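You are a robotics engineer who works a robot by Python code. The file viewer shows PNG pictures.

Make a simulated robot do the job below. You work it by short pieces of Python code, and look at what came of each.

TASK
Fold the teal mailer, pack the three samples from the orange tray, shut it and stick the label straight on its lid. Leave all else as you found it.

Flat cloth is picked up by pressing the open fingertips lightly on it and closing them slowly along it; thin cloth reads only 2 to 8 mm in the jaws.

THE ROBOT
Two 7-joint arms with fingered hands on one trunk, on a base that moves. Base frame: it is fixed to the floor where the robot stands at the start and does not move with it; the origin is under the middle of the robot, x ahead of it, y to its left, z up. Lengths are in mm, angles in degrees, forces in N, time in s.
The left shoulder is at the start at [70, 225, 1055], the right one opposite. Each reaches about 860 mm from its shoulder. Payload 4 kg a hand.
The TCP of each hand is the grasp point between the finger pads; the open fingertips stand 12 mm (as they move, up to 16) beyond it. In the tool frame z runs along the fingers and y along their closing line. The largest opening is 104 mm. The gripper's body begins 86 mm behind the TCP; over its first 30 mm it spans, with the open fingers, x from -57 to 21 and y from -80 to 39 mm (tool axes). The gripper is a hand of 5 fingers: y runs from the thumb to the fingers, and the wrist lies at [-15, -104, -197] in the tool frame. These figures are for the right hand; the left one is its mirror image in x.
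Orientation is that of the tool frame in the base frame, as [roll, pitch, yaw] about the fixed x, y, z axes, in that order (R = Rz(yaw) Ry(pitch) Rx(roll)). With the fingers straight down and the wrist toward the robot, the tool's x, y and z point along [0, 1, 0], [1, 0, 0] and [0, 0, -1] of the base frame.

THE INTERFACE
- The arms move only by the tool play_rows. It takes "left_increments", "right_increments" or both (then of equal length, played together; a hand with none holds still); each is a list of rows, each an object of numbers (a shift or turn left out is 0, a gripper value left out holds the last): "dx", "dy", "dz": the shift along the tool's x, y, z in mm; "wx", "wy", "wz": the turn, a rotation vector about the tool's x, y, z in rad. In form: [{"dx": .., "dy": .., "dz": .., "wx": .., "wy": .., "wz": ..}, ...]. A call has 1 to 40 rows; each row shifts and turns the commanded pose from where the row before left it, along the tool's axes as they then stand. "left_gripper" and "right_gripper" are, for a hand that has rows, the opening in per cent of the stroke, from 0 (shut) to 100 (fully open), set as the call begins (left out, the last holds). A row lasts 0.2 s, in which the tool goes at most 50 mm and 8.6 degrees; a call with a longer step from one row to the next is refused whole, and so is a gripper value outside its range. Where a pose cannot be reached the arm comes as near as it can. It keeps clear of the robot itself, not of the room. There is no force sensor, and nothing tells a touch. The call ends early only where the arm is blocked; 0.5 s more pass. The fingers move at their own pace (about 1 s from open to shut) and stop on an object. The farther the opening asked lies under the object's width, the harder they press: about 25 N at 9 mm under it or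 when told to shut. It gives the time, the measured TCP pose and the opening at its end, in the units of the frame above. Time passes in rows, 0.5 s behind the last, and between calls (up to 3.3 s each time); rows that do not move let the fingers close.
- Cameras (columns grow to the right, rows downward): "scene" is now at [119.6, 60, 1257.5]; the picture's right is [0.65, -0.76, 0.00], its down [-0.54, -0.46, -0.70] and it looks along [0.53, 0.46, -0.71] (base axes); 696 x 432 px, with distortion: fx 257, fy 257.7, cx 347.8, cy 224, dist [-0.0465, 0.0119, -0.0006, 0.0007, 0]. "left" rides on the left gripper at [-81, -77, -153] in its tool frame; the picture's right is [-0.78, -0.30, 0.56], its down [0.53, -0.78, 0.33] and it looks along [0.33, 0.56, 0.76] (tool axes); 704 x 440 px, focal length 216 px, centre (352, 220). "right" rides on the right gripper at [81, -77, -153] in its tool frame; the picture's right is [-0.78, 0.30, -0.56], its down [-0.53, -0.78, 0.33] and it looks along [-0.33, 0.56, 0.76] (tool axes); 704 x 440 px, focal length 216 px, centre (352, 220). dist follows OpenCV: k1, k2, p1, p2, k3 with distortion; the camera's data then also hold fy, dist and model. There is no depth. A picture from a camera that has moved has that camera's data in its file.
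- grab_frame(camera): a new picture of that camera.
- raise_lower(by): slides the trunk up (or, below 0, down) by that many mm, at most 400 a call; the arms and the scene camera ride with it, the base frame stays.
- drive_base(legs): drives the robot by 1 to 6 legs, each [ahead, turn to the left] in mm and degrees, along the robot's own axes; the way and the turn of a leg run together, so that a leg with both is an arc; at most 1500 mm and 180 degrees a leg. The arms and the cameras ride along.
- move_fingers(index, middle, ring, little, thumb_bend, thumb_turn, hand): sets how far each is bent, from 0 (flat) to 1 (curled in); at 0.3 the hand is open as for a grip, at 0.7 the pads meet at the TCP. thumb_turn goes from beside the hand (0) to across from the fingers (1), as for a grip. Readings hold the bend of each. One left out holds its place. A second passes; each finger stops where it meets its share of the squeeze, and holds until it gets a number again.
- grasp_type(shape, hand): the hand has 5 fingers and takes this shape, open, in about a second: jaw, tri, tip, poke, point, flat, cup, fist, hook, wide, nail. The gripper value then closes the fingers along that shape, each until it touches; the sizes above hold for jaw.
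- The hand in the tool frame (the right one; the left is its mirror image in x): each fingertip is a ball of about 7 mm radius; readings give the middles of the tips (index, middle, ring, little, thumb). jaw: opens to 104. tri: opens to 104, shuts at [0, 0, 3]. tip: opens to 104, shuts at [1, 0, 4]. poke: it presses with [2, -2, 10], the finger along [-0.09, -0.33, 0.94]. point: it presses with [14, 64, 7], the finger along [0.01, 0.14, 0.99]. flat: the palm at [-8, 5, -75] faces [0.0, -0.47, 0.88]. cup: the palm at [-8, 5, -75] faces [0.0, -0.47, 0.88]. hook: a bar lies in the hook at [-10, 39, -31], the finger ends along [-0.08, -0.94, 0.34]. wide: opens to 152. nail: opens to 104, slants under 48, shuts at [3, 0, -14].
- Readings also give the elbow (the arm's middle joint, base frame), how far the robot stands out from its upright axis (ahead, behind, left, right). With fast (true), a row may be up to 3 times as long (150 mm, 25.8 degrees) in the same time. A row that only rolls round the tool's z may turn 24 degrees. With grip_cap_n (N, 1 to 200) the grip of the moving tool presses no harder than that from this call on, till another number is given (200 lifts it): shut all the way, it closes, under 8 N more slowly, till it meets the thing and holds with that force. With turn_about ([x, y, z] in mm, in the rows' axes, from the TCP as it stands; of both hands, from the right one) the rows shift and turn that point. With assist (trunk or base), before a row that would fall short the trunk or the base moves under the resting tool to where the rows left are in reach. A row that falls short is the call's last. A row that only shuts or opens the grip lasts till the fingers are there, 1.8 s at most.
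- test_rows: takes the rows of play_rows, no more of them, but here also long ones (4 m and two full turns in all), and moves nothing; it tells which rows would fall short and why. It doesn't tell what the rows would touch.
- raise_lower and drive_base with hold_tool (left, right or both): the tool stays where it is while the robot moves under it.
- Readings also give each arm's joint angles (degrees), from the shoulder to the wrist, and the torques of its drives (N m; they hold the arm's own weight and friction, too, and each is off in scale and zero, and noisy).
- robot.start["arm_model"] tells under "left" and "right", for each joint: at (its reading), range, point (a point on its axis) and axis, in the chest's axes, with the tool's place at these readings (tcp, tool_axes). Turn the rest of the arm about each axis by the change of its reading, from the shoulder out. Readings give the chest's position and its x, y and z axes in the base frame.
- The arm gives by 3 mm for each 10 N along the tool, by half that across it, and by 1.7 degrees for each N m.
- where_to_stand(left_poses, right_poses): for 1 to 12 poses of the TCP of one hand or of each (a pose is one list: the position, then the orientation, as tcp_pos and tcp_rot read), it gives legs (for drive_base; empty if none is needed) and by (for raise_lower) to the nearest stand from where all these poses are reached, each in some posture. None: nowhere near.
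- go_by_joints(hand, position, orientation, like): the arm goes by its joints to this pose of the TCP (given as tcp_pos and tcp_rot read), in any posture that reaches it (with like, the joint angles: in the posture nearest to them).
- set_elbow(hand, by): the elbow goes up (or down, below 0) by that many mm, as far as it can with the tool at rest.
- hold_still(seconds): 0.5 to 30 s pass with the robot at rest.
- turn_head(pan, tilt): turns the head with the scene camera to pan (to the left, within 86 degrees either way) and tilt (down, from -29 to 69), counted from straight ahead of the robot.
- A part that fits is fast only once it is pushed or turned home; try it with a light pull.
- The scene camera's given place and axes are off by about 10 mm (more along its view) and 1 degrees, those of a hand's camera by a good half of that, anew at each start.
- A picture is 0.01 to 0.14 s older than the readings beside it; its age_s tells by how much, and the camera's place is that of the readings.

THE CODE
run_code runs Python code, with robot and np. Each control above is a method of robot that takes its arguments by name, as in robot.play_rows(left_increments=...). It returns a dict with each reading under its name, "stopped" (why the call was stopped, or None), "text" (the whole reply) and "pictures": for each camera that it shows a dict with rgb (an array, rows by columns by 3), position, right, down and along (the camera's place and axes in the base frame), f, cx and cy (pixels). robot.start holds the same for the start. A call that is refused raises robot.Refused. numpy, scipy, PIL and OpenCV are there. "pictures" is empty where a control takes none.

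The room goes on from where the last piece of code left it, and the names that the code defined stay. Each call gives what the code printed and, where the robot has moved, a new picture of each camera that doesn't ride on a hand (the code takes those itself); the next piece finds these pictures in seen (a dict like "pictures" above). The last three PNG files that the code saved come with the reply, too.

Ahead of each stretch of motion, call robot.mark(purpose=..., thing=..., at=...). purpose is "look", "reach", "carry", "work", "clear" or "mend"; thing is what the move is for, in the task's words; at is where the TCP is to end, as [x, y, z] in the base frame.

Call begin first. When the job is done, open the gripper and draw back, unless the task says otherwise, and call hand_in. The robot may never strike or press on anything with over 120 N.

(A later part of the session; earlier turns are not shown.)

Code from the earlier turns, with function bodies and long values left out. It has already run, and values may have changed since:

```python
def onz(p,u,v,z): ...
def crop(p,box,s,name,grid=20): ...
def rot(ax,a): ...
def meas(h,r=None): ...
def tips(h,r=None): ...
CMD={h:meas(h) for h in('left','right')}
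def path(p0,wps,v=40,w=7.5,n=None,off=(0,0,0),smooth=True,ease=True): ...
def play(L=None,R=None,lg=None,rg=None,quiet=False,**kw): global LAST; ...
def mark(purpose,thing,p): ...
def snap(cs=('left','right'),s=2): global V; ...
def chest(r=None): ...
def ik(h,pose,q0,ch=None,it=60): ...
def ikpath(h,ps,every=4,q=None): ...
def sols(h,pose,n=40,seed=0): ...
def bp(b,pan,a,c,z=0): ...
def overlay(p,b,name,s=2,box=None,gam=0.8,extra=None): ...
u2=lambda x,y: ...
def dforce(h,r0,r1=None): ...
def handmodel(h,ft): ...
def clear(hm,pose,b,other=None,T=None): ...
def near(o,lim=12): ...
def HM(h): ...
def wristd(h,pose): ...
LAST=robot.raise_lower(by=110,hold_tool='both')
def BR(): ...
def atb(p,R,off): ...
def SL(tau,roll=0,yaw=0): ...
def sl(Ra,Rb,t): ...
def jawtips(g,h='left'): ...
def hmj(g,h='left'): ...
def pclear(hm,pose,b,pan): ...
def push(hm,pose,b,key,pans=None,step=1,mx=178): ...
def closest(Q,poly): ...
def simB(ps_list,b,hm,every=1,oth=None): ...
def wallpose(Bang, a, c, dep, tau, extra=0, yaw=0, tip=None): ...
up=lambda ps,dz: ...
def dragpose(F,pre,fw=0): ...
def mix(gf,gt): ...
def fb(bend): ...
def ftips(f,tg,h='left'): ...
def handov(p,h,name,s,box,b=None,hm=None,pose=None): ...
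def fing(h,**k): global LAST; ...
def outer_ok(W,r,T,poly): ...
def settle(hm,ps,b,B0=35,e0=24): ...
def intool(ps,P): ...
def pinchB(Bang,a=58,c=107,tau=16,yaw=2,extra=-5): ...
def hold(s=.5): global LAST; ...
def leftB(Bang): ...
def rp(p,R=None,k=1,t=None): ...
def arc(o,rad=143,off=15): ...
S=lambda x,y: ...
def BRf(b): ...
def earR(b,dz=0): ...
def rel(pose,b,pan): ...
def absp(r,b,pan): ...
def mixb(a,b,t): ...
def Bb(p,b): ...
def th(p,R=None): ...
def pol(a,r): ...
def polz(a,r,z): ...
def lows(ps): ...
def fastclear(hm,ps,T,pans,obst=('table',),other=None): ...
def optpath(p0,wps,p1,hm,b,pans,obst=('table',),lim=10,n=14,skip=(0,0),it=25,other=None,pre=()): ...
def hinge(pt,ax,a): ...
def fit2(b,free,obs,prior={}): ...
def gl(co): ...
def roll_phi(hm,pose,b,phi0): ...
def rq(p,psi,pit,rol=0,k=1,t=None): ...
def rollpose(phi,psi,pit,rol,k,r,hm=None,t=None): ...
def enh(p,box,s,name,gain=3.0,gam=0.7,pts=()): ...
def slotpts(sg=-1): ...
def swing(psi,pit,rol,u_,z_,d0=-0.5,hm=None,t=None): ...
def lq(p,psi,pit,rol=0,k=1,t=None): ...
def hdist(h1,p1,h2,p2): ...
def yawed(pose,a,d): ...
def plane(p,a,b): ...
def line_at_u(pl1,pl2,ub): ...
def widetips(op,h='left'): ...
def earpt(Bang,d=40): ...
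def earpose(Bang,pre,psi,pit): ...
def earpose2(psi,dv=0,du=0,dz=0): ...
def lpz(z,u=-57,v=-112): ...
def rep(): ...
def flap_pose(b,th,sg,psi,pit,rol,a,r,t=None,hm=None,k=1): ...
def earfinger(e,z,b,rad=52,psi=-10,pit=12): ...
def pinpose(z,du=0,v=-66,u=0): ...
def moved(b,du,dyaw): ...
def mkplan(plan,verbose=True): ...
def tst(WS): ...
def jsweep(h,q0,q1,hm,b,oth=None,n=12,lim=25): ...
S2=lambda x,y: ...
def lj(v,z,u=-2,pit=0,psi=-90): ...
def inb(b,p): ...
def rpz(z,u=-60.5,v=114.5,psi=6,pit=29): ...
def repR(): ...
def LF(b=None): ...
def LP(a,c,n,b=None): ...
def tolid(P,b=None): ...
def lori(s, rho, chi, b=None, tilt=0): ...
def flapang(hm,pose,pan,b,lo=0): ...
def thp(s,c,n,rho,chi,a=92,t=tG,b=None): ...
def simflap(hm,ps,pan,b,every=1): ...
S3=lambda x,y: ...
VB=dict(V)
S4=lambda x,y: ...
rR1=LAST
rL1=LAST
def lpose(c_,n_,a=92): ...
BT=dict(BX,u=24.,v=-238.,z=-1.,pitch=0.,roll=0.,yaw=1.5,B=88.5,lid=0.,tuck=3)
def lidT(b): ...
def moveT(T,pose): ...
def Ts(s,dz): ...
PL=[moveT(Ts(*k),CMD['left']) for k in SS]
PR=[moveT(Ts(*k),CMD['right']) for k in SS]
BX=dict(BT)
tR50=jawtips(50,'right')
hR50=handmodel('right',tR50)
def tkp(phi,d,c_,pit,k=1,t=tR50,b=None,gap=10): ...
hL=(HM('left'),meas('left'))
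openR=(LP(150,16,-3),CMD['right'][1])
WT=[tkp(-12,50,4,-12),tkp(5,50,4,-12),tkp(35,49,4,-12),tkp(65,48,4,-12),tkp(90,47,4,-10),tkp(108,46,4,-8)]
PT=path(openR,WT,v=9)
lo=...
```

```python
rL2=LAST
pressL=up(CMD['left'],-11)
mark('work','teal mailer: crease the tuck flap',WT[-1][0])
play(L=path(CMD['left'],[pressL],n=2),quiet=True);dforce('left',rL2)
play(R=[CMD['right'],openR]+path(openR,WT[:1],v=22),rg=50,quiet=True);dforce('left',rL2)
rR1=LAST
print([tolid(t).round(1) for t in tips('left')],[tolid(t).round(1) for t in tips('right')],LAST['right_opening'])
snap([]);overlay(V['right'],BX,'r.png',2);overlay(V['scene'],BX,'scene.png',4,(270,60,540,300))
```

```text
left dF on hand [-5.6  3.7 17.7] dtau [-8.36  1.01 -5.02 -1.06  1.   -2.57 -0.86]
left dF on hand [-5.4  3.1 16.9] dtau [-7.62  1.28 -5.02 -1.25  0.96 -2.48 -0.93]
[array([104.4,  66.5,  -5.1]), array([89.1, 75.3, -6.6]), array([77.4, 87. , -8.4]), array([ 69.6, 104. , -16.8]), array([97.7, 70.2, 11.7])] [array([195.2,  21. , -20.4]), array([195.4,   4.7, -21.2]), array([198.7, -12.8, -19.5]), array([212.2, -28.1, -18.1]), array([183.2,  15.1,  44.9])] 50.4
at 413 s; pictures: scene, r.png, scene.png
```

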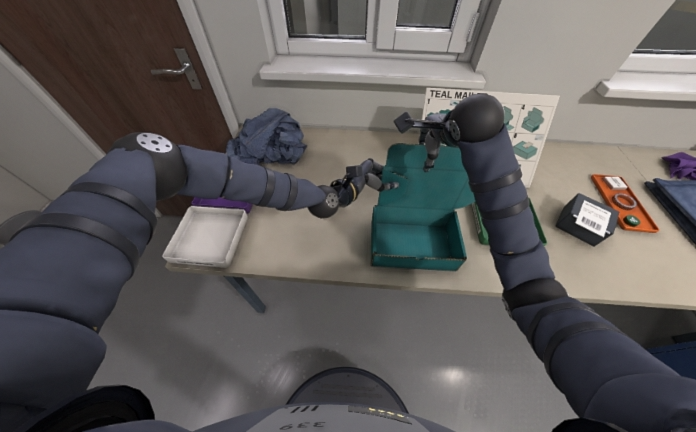

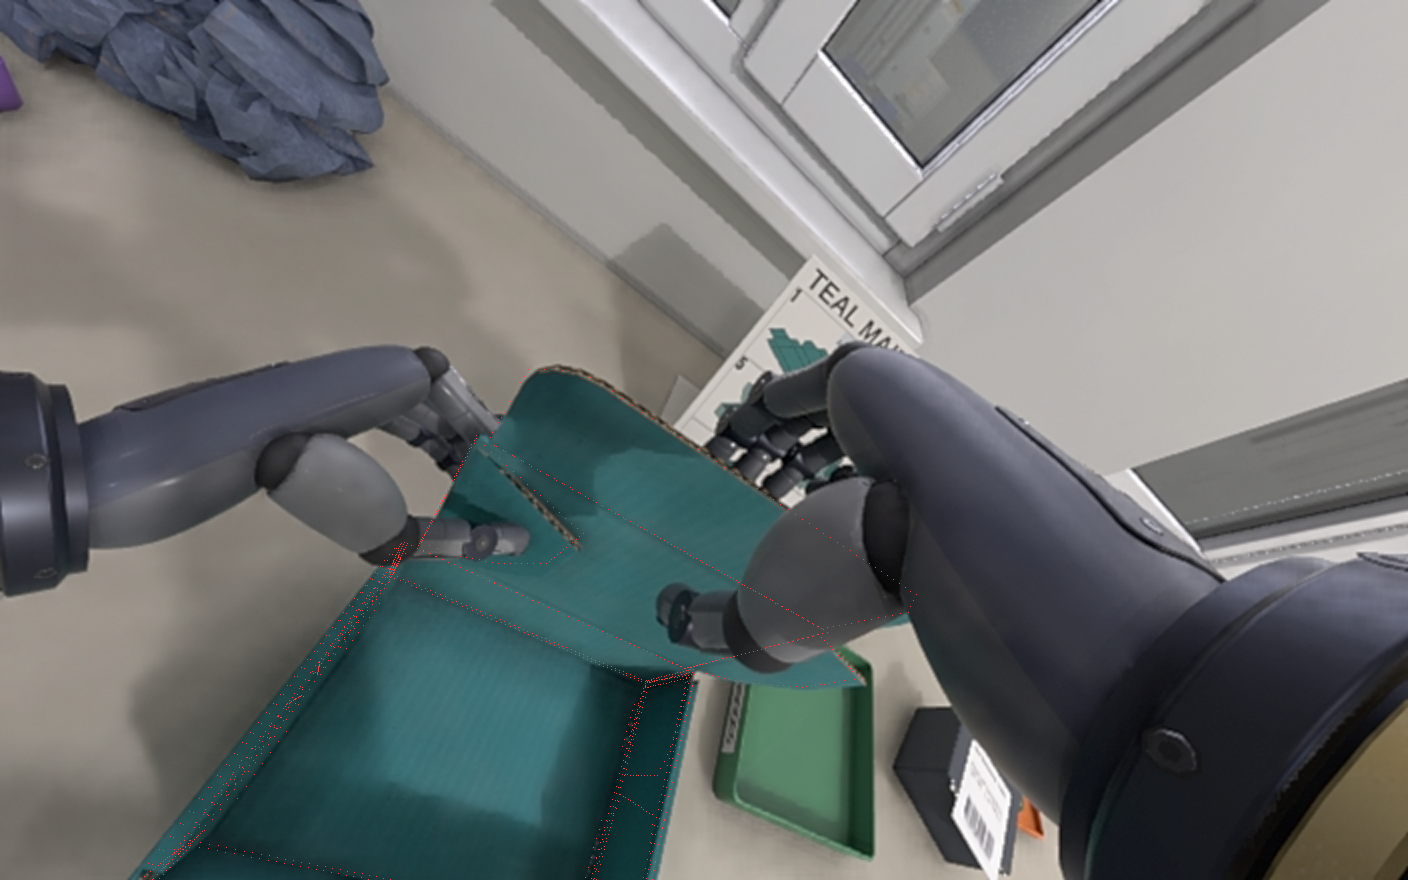

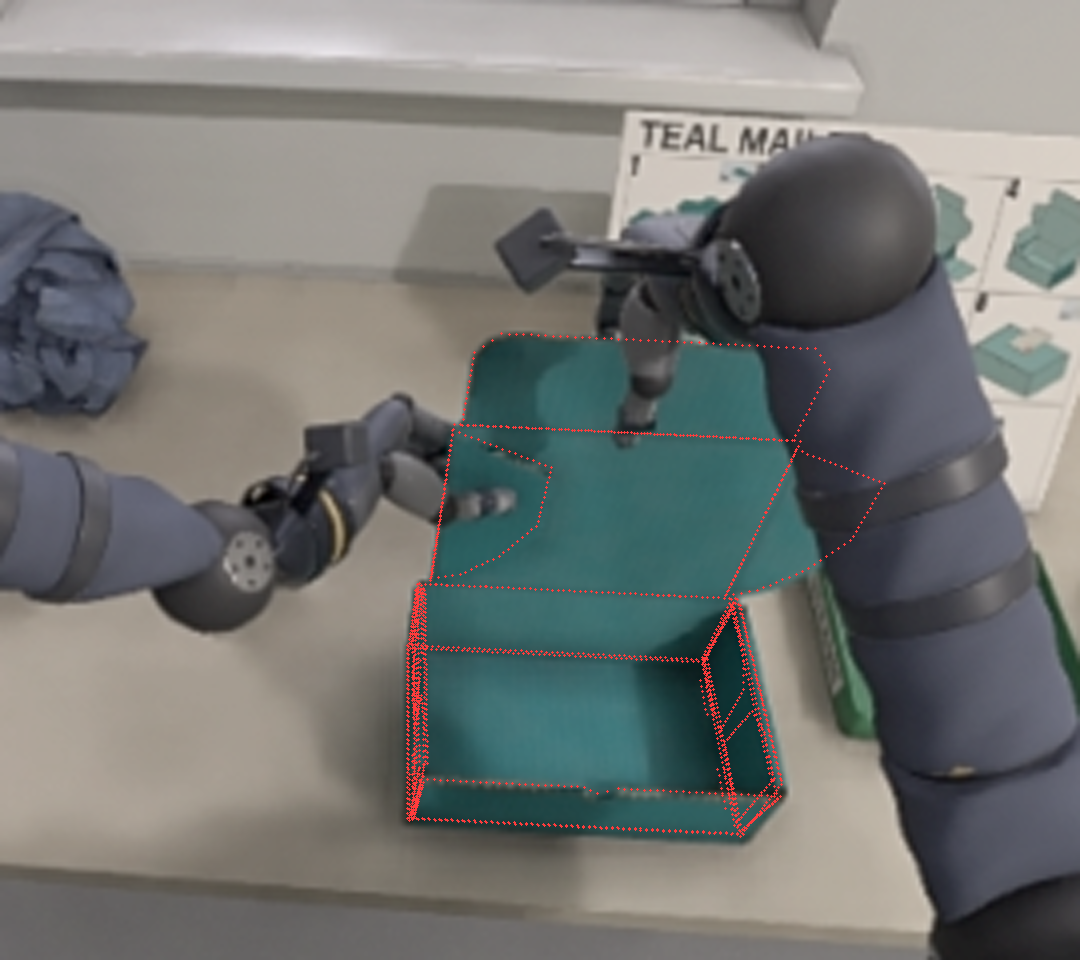

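```python
BX.update(B=88.3)
WT=[tkp(5,50,4,-12),tkp(35,49,4,-12),tkp(65,48,4,-12),tkp(90,47,4,-10),tkp(106,46,4,-8)]
play(R=path(CMD['right'],WT[:3],v=12),quiet=True);dforce('left',rL2);dforce('right',rR1)
print([tolid(t).round(1) for t in tips('left')],[tolid(t).round(1) for t in tips('right')])
snap([]);overlay(V['left'],dict(BX,tuck=63),'l.png',2);overlay(V['scene'],dict(BX,tuck=63),'scene.png',4,(270,60,540,300))
```

```text
left dF on hand [-7.2 -1.6  5.8] dtau [-1.72  3.37 -1.73 -2.88  1.01  0.49 -0.23]
right dF on hand [0.8 0.6 5.3] dtau [-3.56  1.61 -0.53 -0.88  0.46 -0.62 -0.12]
[array([96.1, 67.9,  1.5]), array([82.6, 74.2, -5.4]), array([69.6, 84.9, -9.5]), array([ 62.2, 103.2, -16.6]), array([83.7, 70.5, 14.8])] [array([179.8,  22.3,  38.2]), array([181. ,   3.9,  38.1]), array([184.6, -12.8,  37.9]), array([196.6, -28.3,  40.8]), array([167.3,  15.1, 103.6])]
at 415 s; pictures: scene, l.png, scene.png
```

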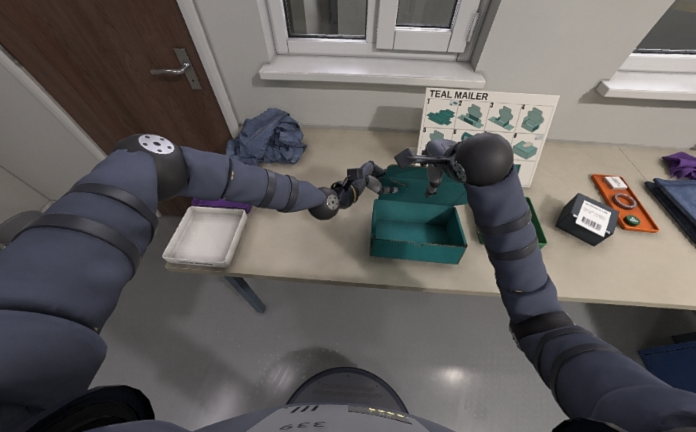

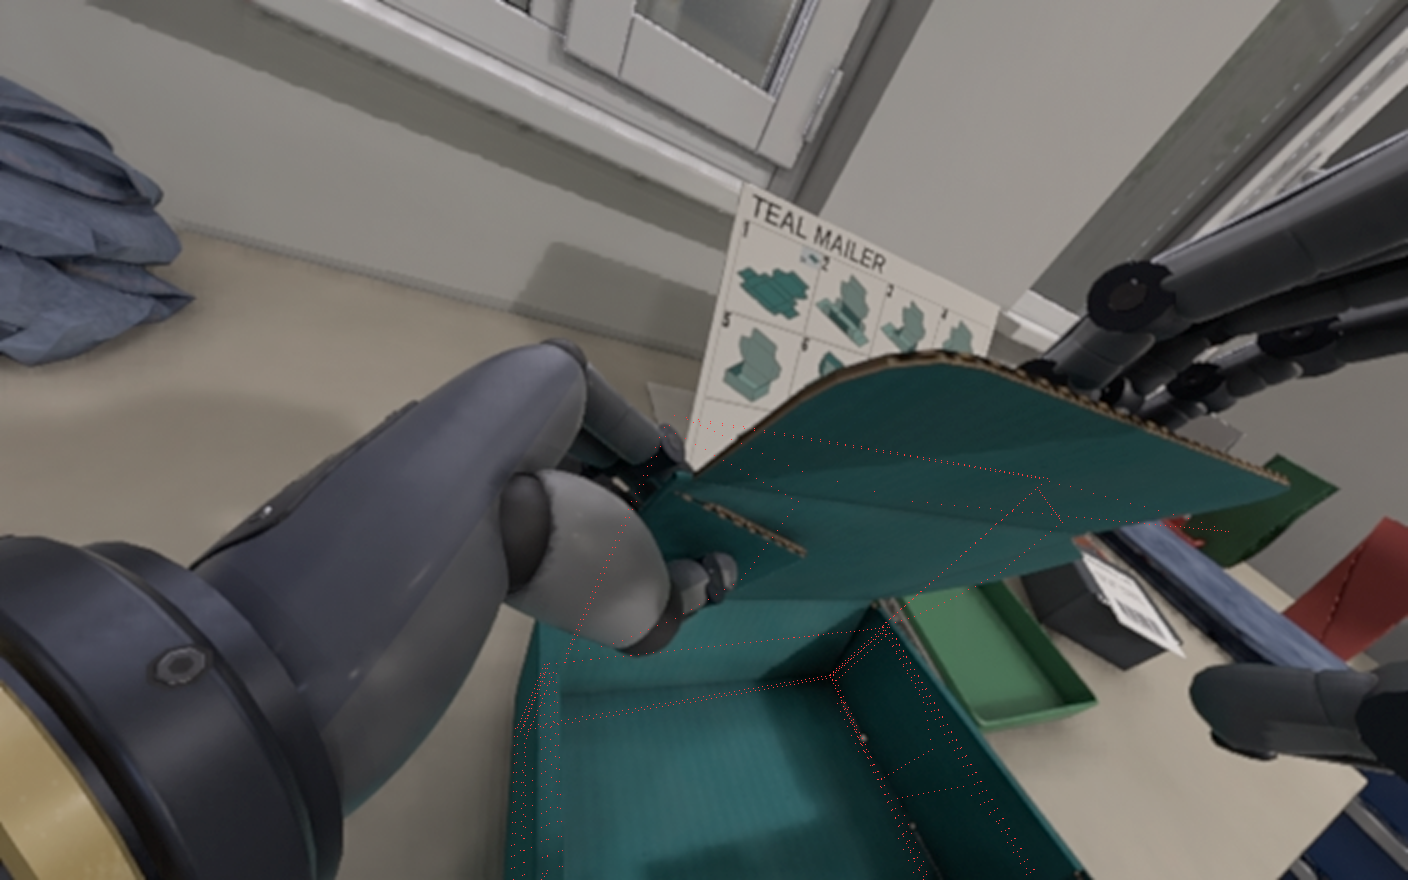

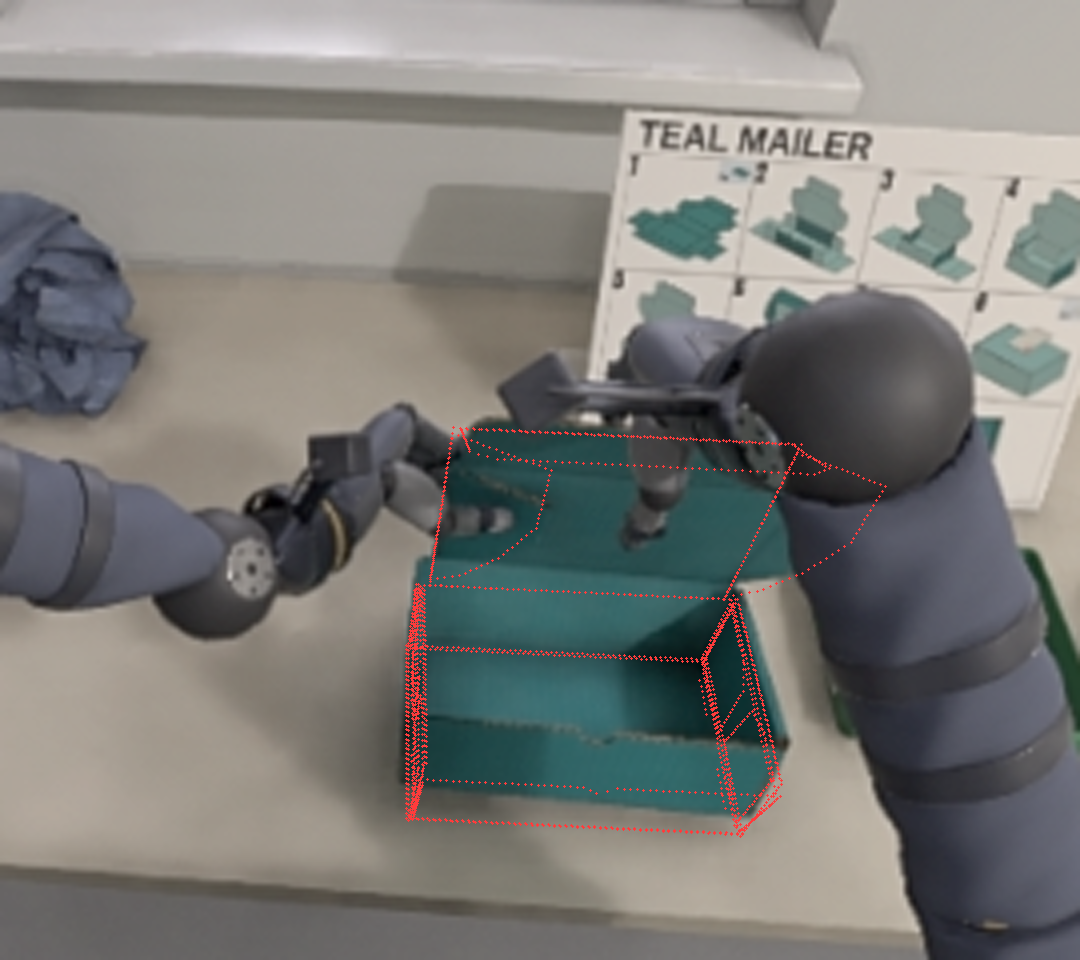

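```python
pr,pl_,sc=V['right'],V['left'],V['scene']
obs=[(pl_,'tuck',372,90,-1.5,u2(935,352)),(pl_,'tuck',372,-90,-1.5,u2(1288,483)),(pl_,'lid',302,109,-1.5,u2(680,472)),(pl_,'dL',271,176,1.5,u2(805,553)),(pl_,'base',76,-111,0,u2(833,677)),(pl_,'oR',77,-197,-1.5,u2(884,607)),(pl_,'oL',77,197,-1.5,u2(536,624)),
(sc,'base',-78,120,-2,S4(403,787)),(sc,'base',-78,-118,-2,S4(748,815)),(sc,'F',-152,-117,-1.5,S4(787,743)),(sc,'F',-152,117,-1.5,S4(410,716)),(sc,'base',76,-111,0,S4(706,660)),(sc,'tuck',372,90,-1.5,S4(495,419)),(sc,'B',153,117,0,S4(418,561)),(sc,'B',153,-117,0,S4(738,582))]
b2=fit2(dict(BX,lid=35,tuck=20,pitch=-15,z=20),['u','v','z','pitch','roll','yaw','B','lid','tuck'],obs,{'B':(86,3)})
print([tolid(t,b2).round(1) for t in tips('left')],[tolid(t,b2).round(1) for t in tips('right')], [bp(b2,'base',x,y,0).round(1) for x in(-77,77) for y in (120,-120)])
overlay(sc,b2,'scene.png',4,(270,60,540,300));overlay(pr,b2,'r.png',2);overlay(pl_,b2,'l.png',2)
```

```text
{'u': 25.9, 'v': -237.2, 'z': 14.9, 'pitch': -13.3, 'roll': -0.8, 'yaw': -1.8, 'B': 90.0, 'lid': 27.7, 'tuck': 9.9} res [2.1 2.7 5.  7.1 2.7 2.8 5.3 0.9 0.4 1.5 0.8 2.4 1.7 1.2 2.5]
[array([102.7,  69. ,  -7. ]), array([87.9, 75.9, -9.5]), array([74.6, 87. , -9.3]), array([ 66.1, 105.7, -13.1]), array([94.5, 71.1,  9.4])] [array([192. ,  20.5,   2.9]), array([192.6,   2.2,   1.5]), array([195.6, -14.5,  -0.5]), array([207.5, -30.3,  -1.9]), array([197.8,   9.9,  68.7])] [array([ -45.6, -114.9,   31. ]), array([ -52.4, -354.8,   34.2]), array([ 104.2, -119.6,   -4.4]), array([  97.4, -359.5,   -1.2])]
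at 415 s; pictures: scene.png, r.png, l.png
```

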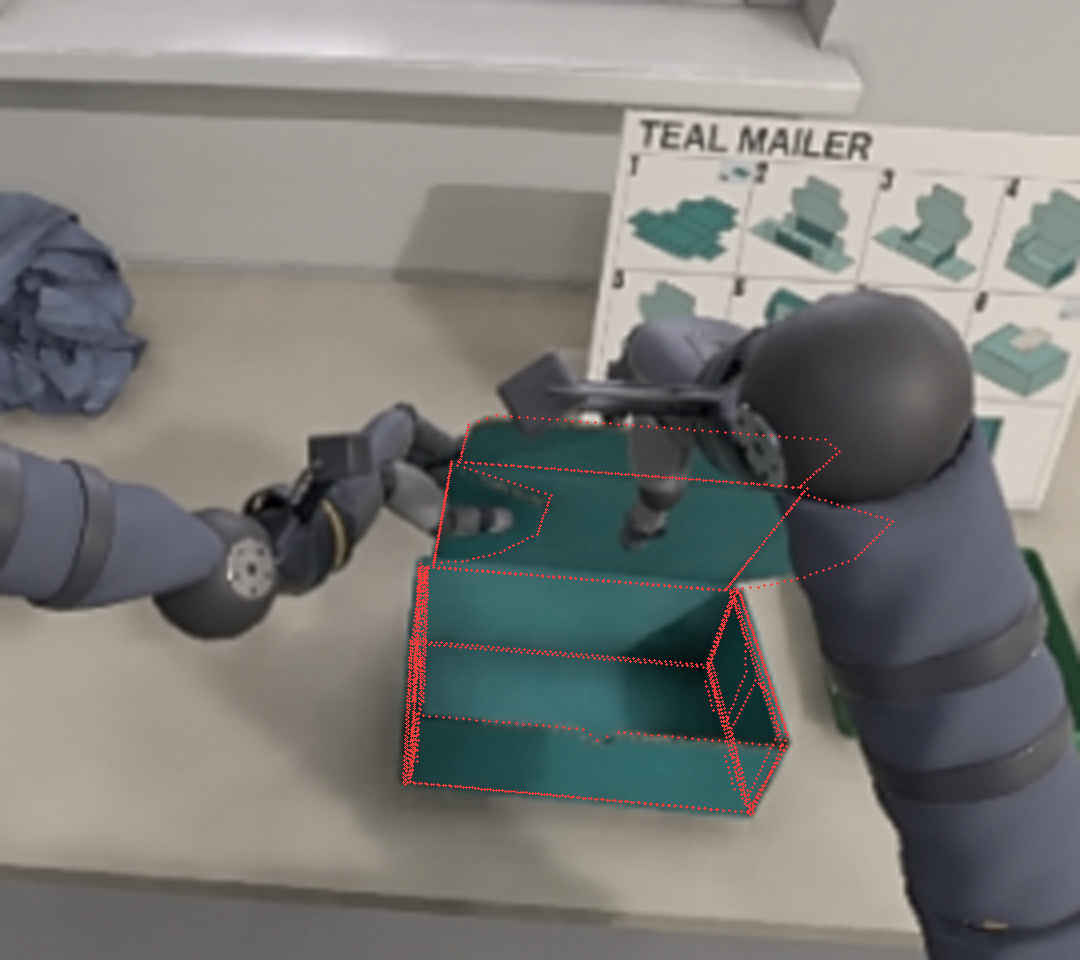

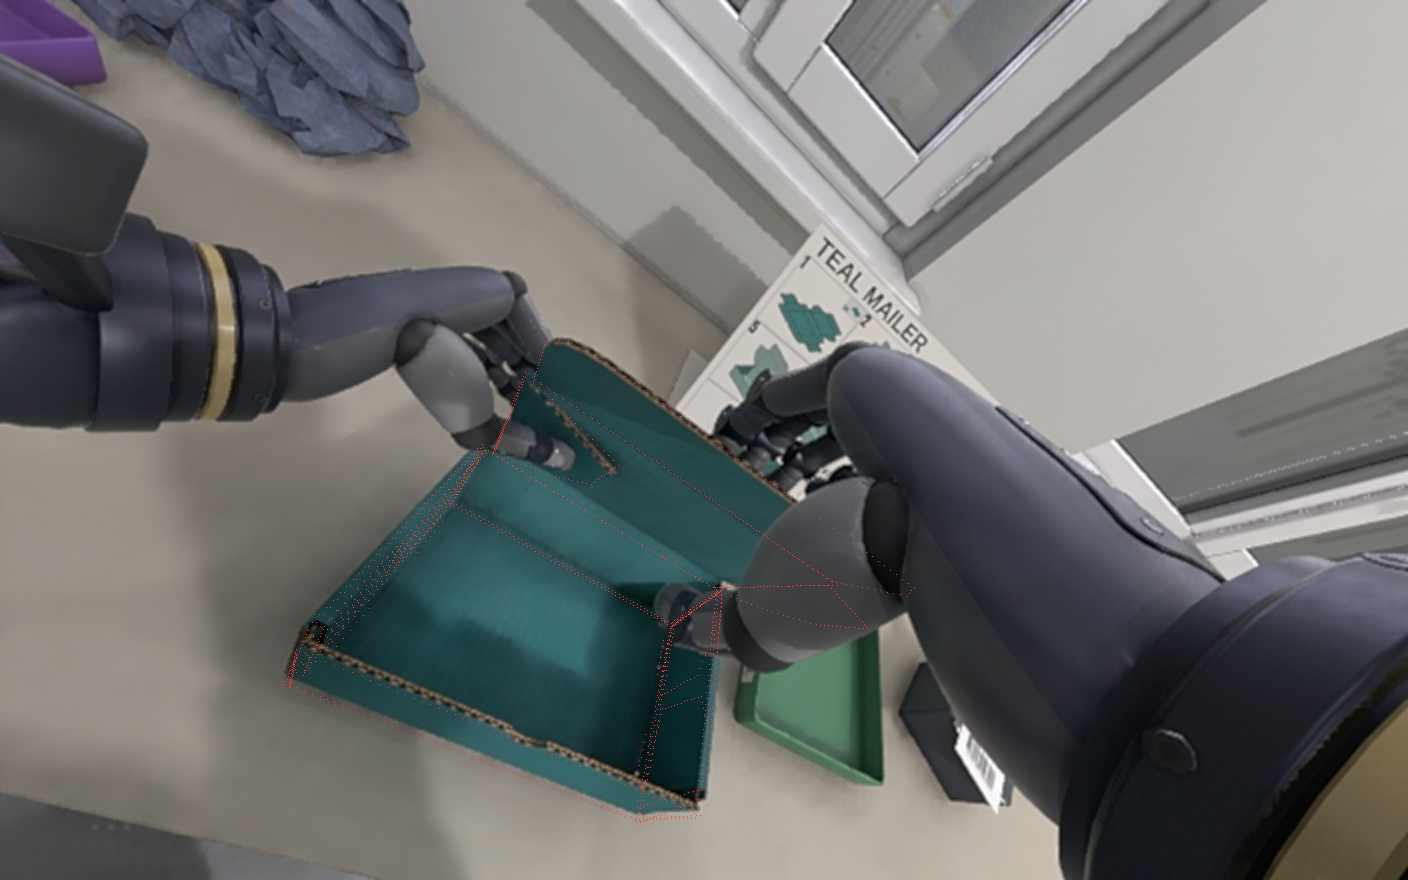

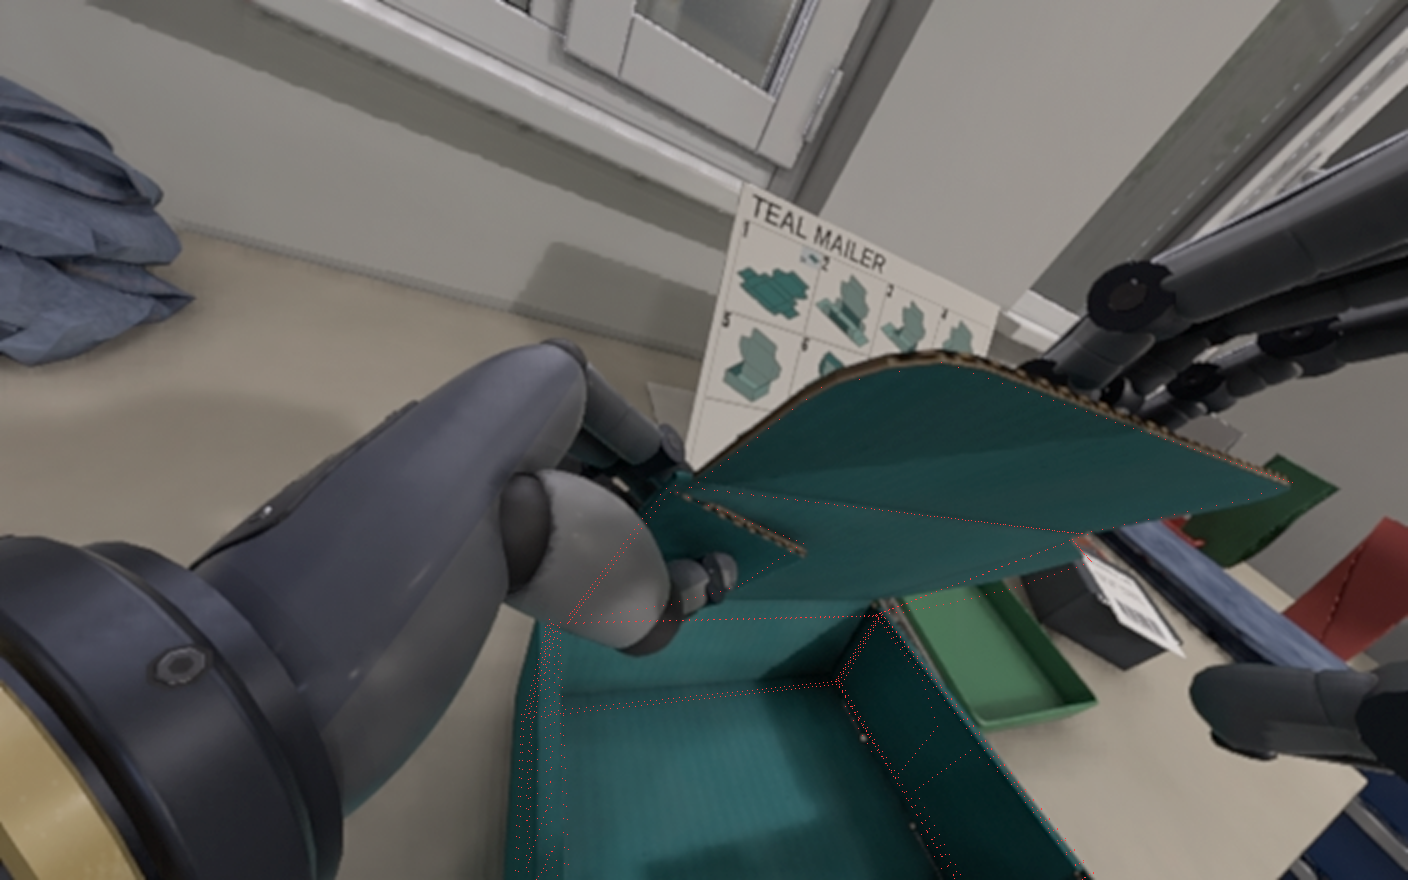

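```python
backR=tkp(-14,62,4,-12)
Rp=path(CMD['right'],[tkp(25,52,4,-12),backR],n=5)
Lp=path(CMD['left'],[up(CMD['left'],10)],n=4)
mark('mend','teal mailer: let it settle flat',backR[0])
play(L=Lp,R=Rp);dforce('left',rL2)
print([tolid(t).round(1) for t in tips('left')],[tolid(t).round(1) for t in tips('right')])
snap([]);overlay(V['left'],BX,'l.png',2);overlay(V['right'],BX,'r.png',2);overlay(V['scene'],BX,'scene.png',4,(270,60,540,300))
```

```text
t 416.7 rows 5 chest z 1256.8
left tcp [ 105.  -164.7  173.6] err [-1.6 -1.2  1.3] rot err [-0.2 -0.  -0.4] open 2.3 jaw elbow [-144.  226.  418.]
   tips [[102.6, -169.3, 177.9], [107.1, -162.3, 163.4], [108.9, -150.3, 150.8], [116.8, -133.0, 142.8], [88.2, -167.9, 168.2]]
   q [82.8, 15.1, -124.9, 81.1, 142.2, 32.7, 24.5] tau [19.04, -0.53, 5.11, -0.56, -0.62, 1.16, -0.07]
right tcp [  99.4 -220.4  278.4] err [2.7 0.7 0.5] rot err [-0.3 -0.   0.1] open 51.5 jaw elbow [-223. -378.  245.]
   tips [[132.8, -213.0, 280.3], [132.1, -230.4, 280.2], [133.7, -247.5, 284.9], [131.7, -263.0, 297.1], [66.6, -221.7, 269.9]]
   q [41.9, 15.3, -23.7, 106.0, 11.8, -94.6, 26.2] tau [13.97, 1.66, 3.61, 4.69, -0.61, 0.94, 0.13]
left dF on hand [-3.4 -2.1  1.9] dtau [-0.47  2.42 -0.67 -1.81  0.49  0.47 -0.06]
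[array([104. ,  66.6,  -1.5]), array([89.6, 73.5, -6.7]), array([77.1, 85.4, -9.1]), array([ 69.3, 102.5, -17.7]), array([93.8, 68.4, 12.5])] [array([207.2,  22.1, -27.5]), array([207. ,   4.8, -26.4]), array([211.8, -12.4, -27.4]), array([223.9, -27.8, -24.6]), array([194.8,  15.2,  38.5])]
at 417 s; pictures: scene, l.png, r.png, scene.png
```

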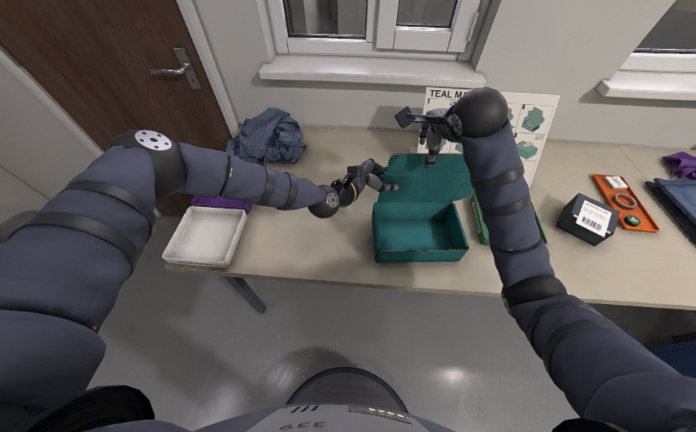

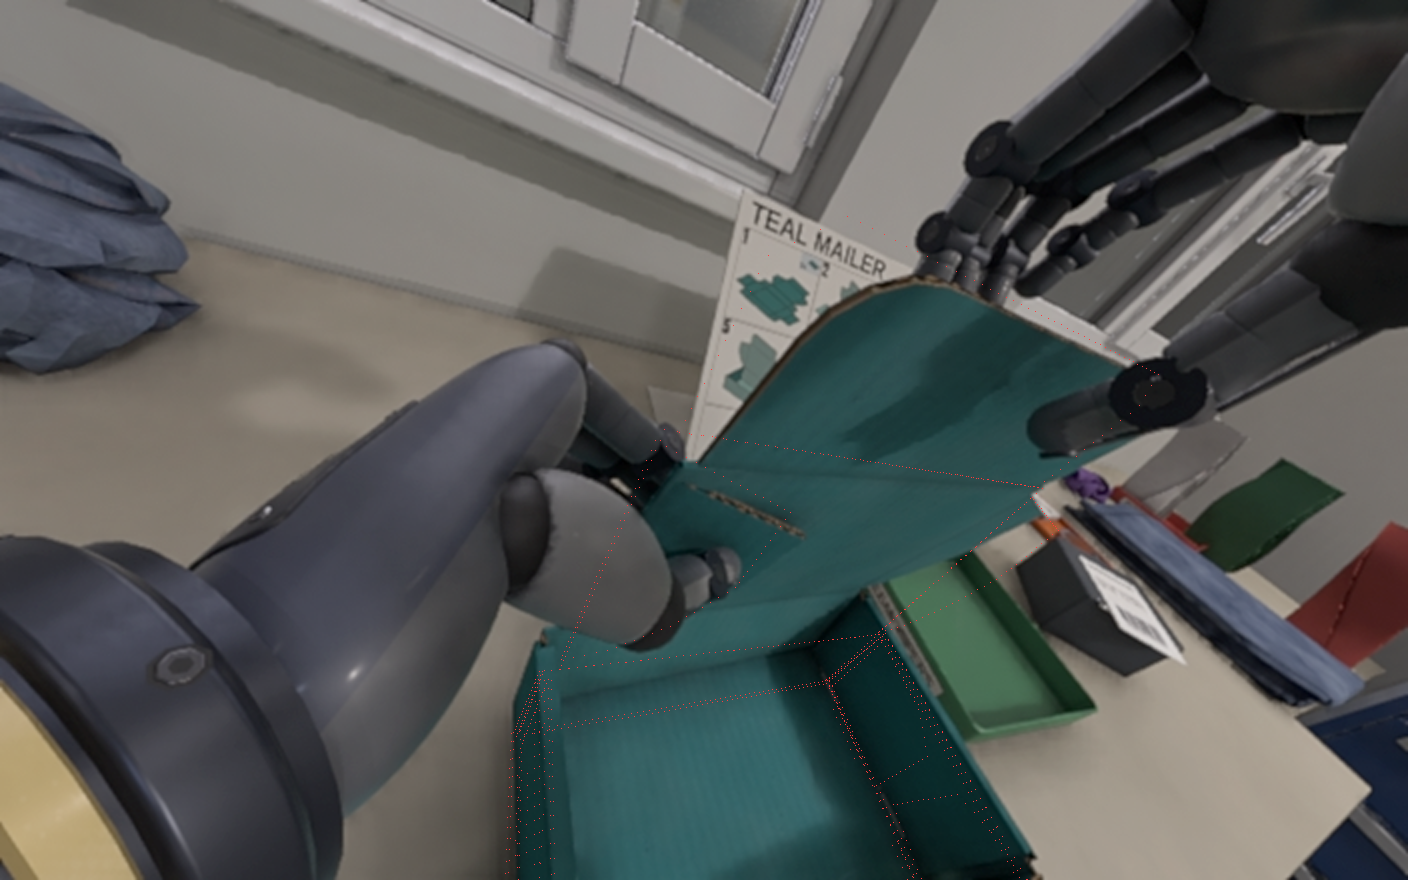

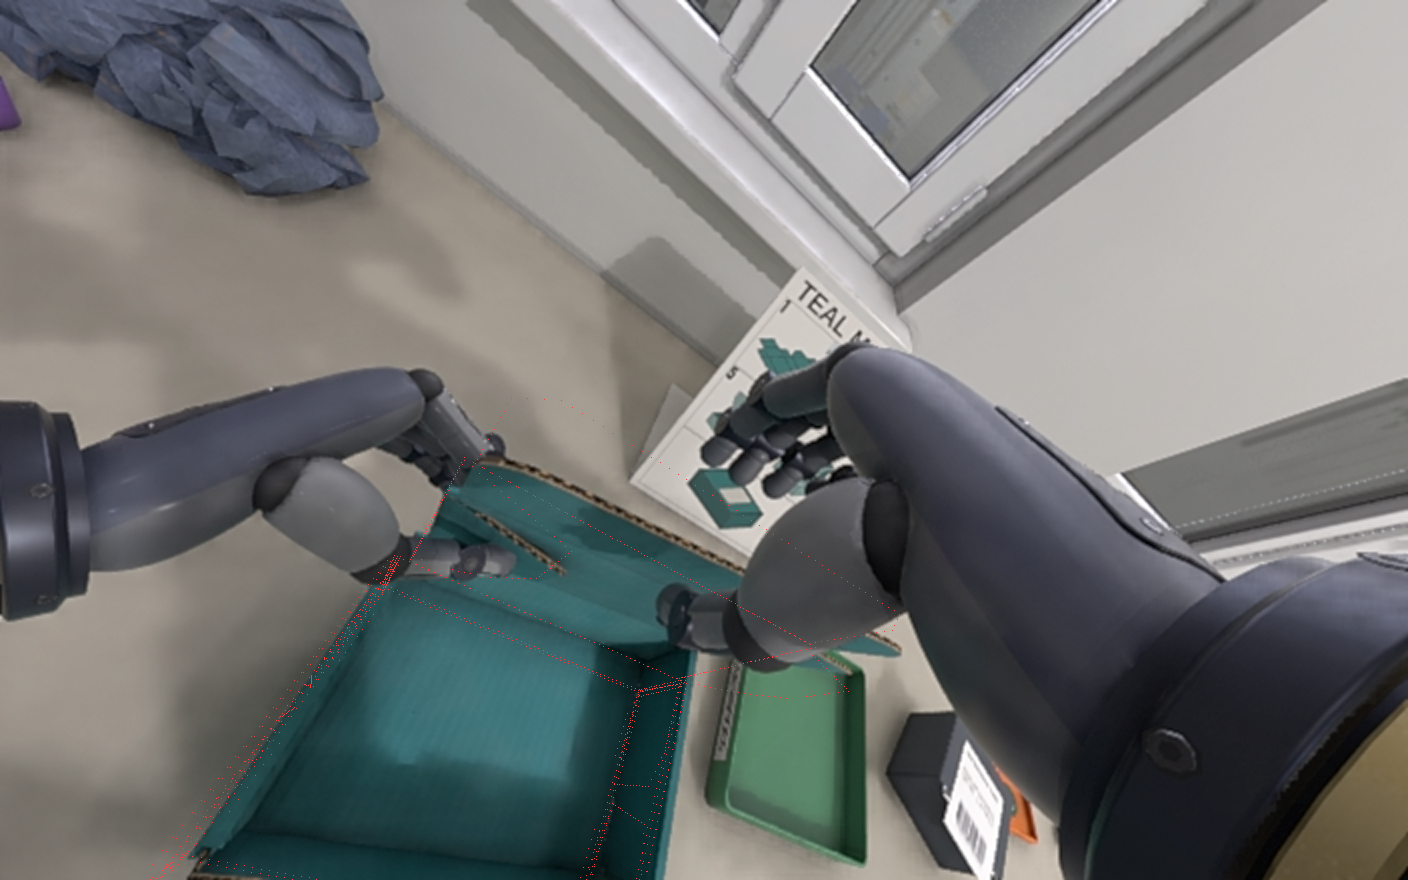

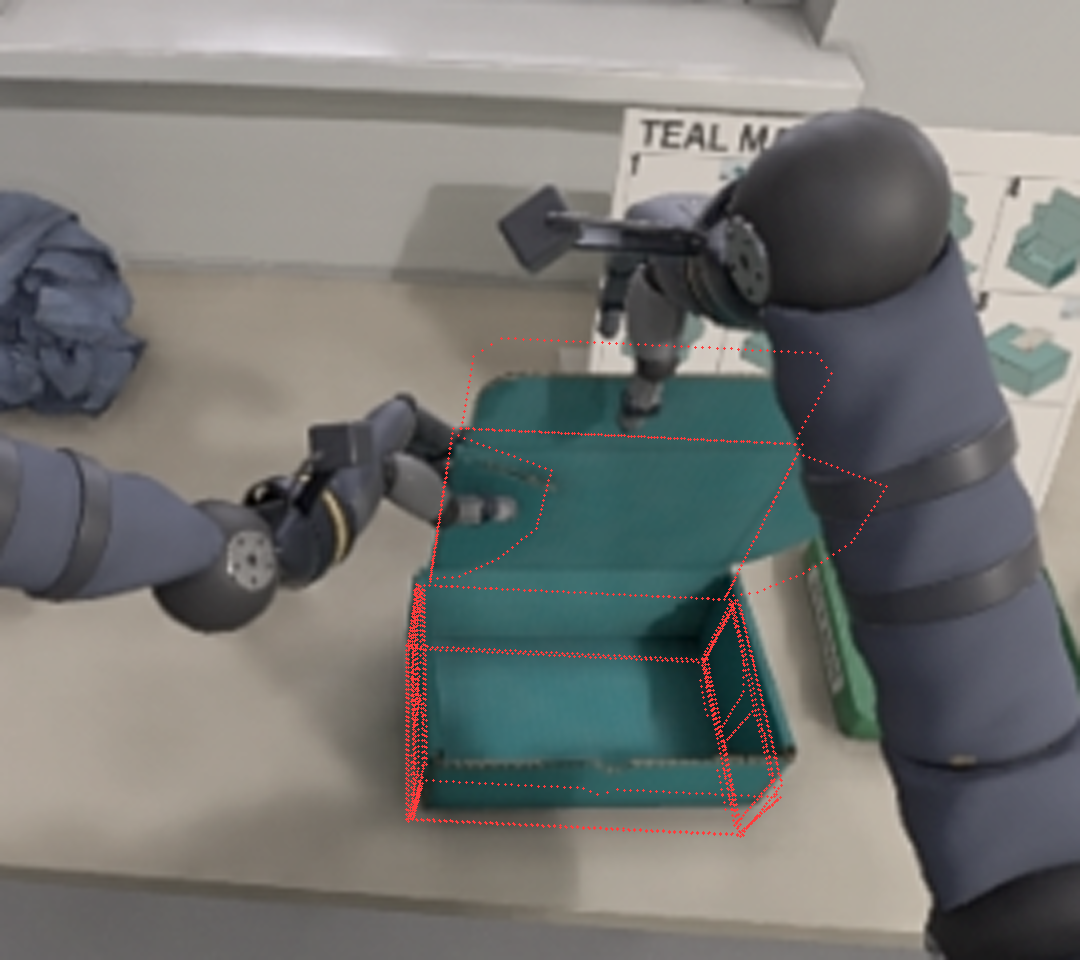

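```python
pr,pl_,sc=V['right'],V['left'],V['scene']
obs=[(pl_,'tuck',372,90,-1.5,u2(925,278)),(pl_,'lid',302,109,-1.5,u2(685,463)),(pl_,'dL',271,176,1.5,u2(803,535)),(pl_,'base',76,-111,0,u2(813,647)),(pl_,'oL',77,197,-1.5,u2(537,648)),(pl_,'oR',-77,-197,-1.5,u2(1033,856)),(pl_,'dR',271,-176,-1.5,u2(1044,513)),
(pr,'oL',-77,197,-1.5,u2(191,854)),(pr,'oR',77,-197,-1.5,u2(696,652)),(pr,'tuck',372,90,-1.5,u2(490,458)),(pr,'tuck',372,-90,-1.5,u2(897,645)),(pr,'dL',271,176,1.5,u2(564,574)),
(sc,'base',-78,120,-2,S4(425,808)),(sc,'base',-78,-118,-2,S4(755,806)),(sc,'F',-152,-117,-1.5,S4(793,757)),(sc,'F',-152,117,-1.5,S4(427,762)),(sc,'base',76,-111,0,S4(703,641)),(sc,'tuck',372,90,-1.5,S4(512,374)),(sc,'B',153,117,0,S4(417,570)),(sc,'B',153,-117,0,S4(738,567))]
b2=fit2(dict(BX,lid=15,tuck=3),['u','v','z','pitch','roll','yaw','B','lid','tuck'],obs,{'B':(85,3)})
print([tolid(t,b2).round(1) for t in tips('left')],[tolid(t,b2).round(1) for t in tips('right')], [bp(b2,'base',x,y,0).round(1) for x in(-77,77) for y in (120,-120)])
b1=fit2(dict(BX,lid=15,tuck=3),['u','v','yaw','B','lid','tuck'],obs,{'B':(85,3)})
Rt=lori(1,0,0,b1)
for pit in (0,10):
  g=(LP(150,-55,-1.5,b1),rot('y',-pit)@Rt)
  print(wristd('left',g));sols('left',g)
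```

```text
{'u': 44.0, 'v': -244.0, 'z': 1.4, 'pitch': 0.6, 'roll': -1.2, 'yaw': 5.8, 'B': 94.0, 'lid': 3.0, 'tuck': 5.4} res [ 2.3  8.3  4.8  3.   1.2  2.7  4.6  2.4  3.4 10.6  4.4  5.3  1.2  2.8
  1.4  2.4  5.1  3.7  2.6  2.8]
[array([102. ,  64.7, -10.5]), array([ 87.1,  71.5, -13.8]), array([ 74.5,  83.5, -15.1]), array([ 65.6, 100.2, -23.6]), array([94.3, 67.8,  4.8])] [array([199.2,  16. , -49.4]), array([199. ,  -1.2, -46.9]), array([203.4, -18.5, -47.3]), array([215.6, -33.9, -45.4]), array([197.6,  14.3,  18.1])] [array([ -44.7, -132.4,   -1.9]), array([ -20.5, -371.1,    3.1]), array([ 108.5, -116.9,   -0.3]), array([ 132.7, -355.6,    4.7])]
{'u': 43.1, 'v': -241.2, 'yaw': 5.8, 'B': 94.5, 'lid': 2.6, 'tuck': 5.2} res [ 2.1  6.9  4.6  4.6  2.6  2.2  3.7  2.8  3.4 16.1  2.5  5.   2.1  3.6
  2.6  1.9  5.4  2.4  3.   4.4]
616.0414971533178
598.8931953324318
at 417 s; pictures: none, as the robot has not moved
```

```python
BN=dict(b1,B=84,lid=2,tuck=3,dL=105)
print(chest()[0], LAST['left_joint angles'])
for rho in (0,15,30,45):
  for c_ in (-55,-20):
    for pit in (0,12):
        g=(LP(152,c_,-1.5,BN),rot('y',-pit)@lori(1,rho,0,BN))
        out=[]
        for q0 in ([60,0,-40,70,20,-90,0],LAST['left_joint angles']):
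            q,e,el=ik('left',g,q0,it=80);out.append((q.round().tolist(),round(e,1)))
        print(rho,c_,pit,round(wristd('left',g)),out)
```

```text
[-523.99826967  -79.31469847  470.7       ] [82.8, 15.1, -124.9, 81.1, 142.2, 32.7, 24.5]
0 -55 0 667 [([80.0, 147.0, 98.0, 2.0, 45.0, -52.0, -172.0], np.float64(1598.5)), ([97.0, -21.0, -122.0, 41.0, 88.0, -61.0, -172.0], np.float64(76.4))]
0 -55 12 639 [([79.0, -23.0, -80.0, 27.0, 31.0, -68.0, 71.0], np.float64(101.8)), ([84.0, -23.0, -97.0, 26.0, 49.0, -65.0, 75.0], np.float64(99.8))]
0 -20 0 643 [([82.0, -23.0, -73.0, 19.0, 41.0, -71.0, 58.0], np.float64(89.5)), ([87.0, -23.0, -96.0, 19.0, 65.0, -67.0, 60.0], np.float64(84.1))]
0 -20 12 614 [([73.0, -22.0, -70.0, 41.0, 19.0, -75.0, 69.0], np.float64(0.0)), ([89.0, -22.0, -105.0, 41.0, 55.0, -66.0, 82.0], np.float64(0.0))]
15 -55 0 633 [([78.0, -23.0, -70.0, 27.0, 41.0, -63.0, 66.0], np.float64(34.1)), ([86.0, -23.0, -98.0, 27.0, 70.0, -56.0, 71.0], np.float64(25.3))]
15 -55 12 605 [([69.0, -20.0, -66.0, 46.0, 18.0, -65.0, 75.0], np.float64(0.0)), ([89.0, -19.0, -107.0, 46.0, 56.0, -53.0, 93.0], np.float64(0.0))]
15 -20 0 610 [([71.0, -18.0, -59.0, 44.0, 29.0, -71.0, 65.0], np.float64(0.0)), ([90.0, -15.0, -104.0, 44.0, 72.0, -56.0, 79.0], np.float64(0.0))]
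15 -20 12 581 [([64.0, -14.0, -61.0, 57.0, 14.0, -70.0, 71.0], np.float64(0.0)), ([93.0, -12.0, -112.0, 57.0, 56.0, -52.0, 100.0], np.float64(0.0))]
30 -55 0 604 [([66.0, -16.0, -57.0, 47.0, 30.0, -60.0, 71.0], np.float64(0.0)), ([88.0, -13.0, -106.0, 47.0, 71.0, -42.0, 90.0], np.float64(0.0))]
30 -55 12 581 [([60.0, -13.0, -58.0, 58.0, 14.0, -56.0, 77.0], np.float64(0.0)), ([122.0, -23.0, -147.0, 63.0, 164.0, 4.0, 70.0], np.float64(163.9))]
30 -20 0 582 [([62.0, -11.0, -53.0, 57.0, 27.0, -64.0, 69.0], np.float64(0.0)), ([92.0, -6.0, -109.0, 57.0, 71.0, -40.0, 95.0], np.float64(0.0))]
30 -20 12 558 [([56.0, -9.0, -54.0, 66.0, 13.0, -60.0, 72.0], np.float64(0.0)), ([126.0, -23.0, -147.0, 72.0, 164.0, 10.0, 62.0], np.float64(169.0))]
45 -55 0 584 [([58.0, -11.0, -51.0, 56.0, 28.0, -50.0, 74.0], np.float64(0.0)), ([109.0, -23.0, -147.0, 58.0, 142.0, 2.0, 83.0], np.float64(86.8))]
45 -55 12 568 [([52.0, -10.0, -51.0, 63.0, 14.0, -44.0, 76.0], np.float64(0.0)), ([109.0, -23.0, -147.0, 66.0, 164.0, 22.0, 36.0], np.float64(94.9))]
45 -20 0 564 [([54.0, -7.0, -47.0, 64.0, 27.0, -54.0, 70.0], np.float64(0.0)), ([111.0, -19.0, -147.0, 65.0, 159.0, 6.0, 63.0], np.float64(83.0))]
45 -20 12 548 [([48.0, -6.0, -47.0, 70.0, 15.0, -46.0, 71.0], np.float64(0.0)), ([110.0, -18.0, -147.0, 72.0, 164.0, 24.0, 35.0], np.float64(84.8))]
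at 417 s; pictures: none, as the robot has not moved
```

```python
VC=dict(V)
print('table corner',onz(pl_,*u2(1369,790),-3.5).round(), onz(VB['left'],*u2(1233,641),-3.5).round())
crop(sc,(520,130,696,432),4,'a.png')
crop(VB['left'],(480,150,704,440),4,'b.png')
crop(VB['right'],(380,300,560,440),6,'c.png')
```

```text
table corner [ -106. -1155.    -4.] [ -102. -1166.    -3.]
at 417 s; pictures: a.png, b.png, c.png
```

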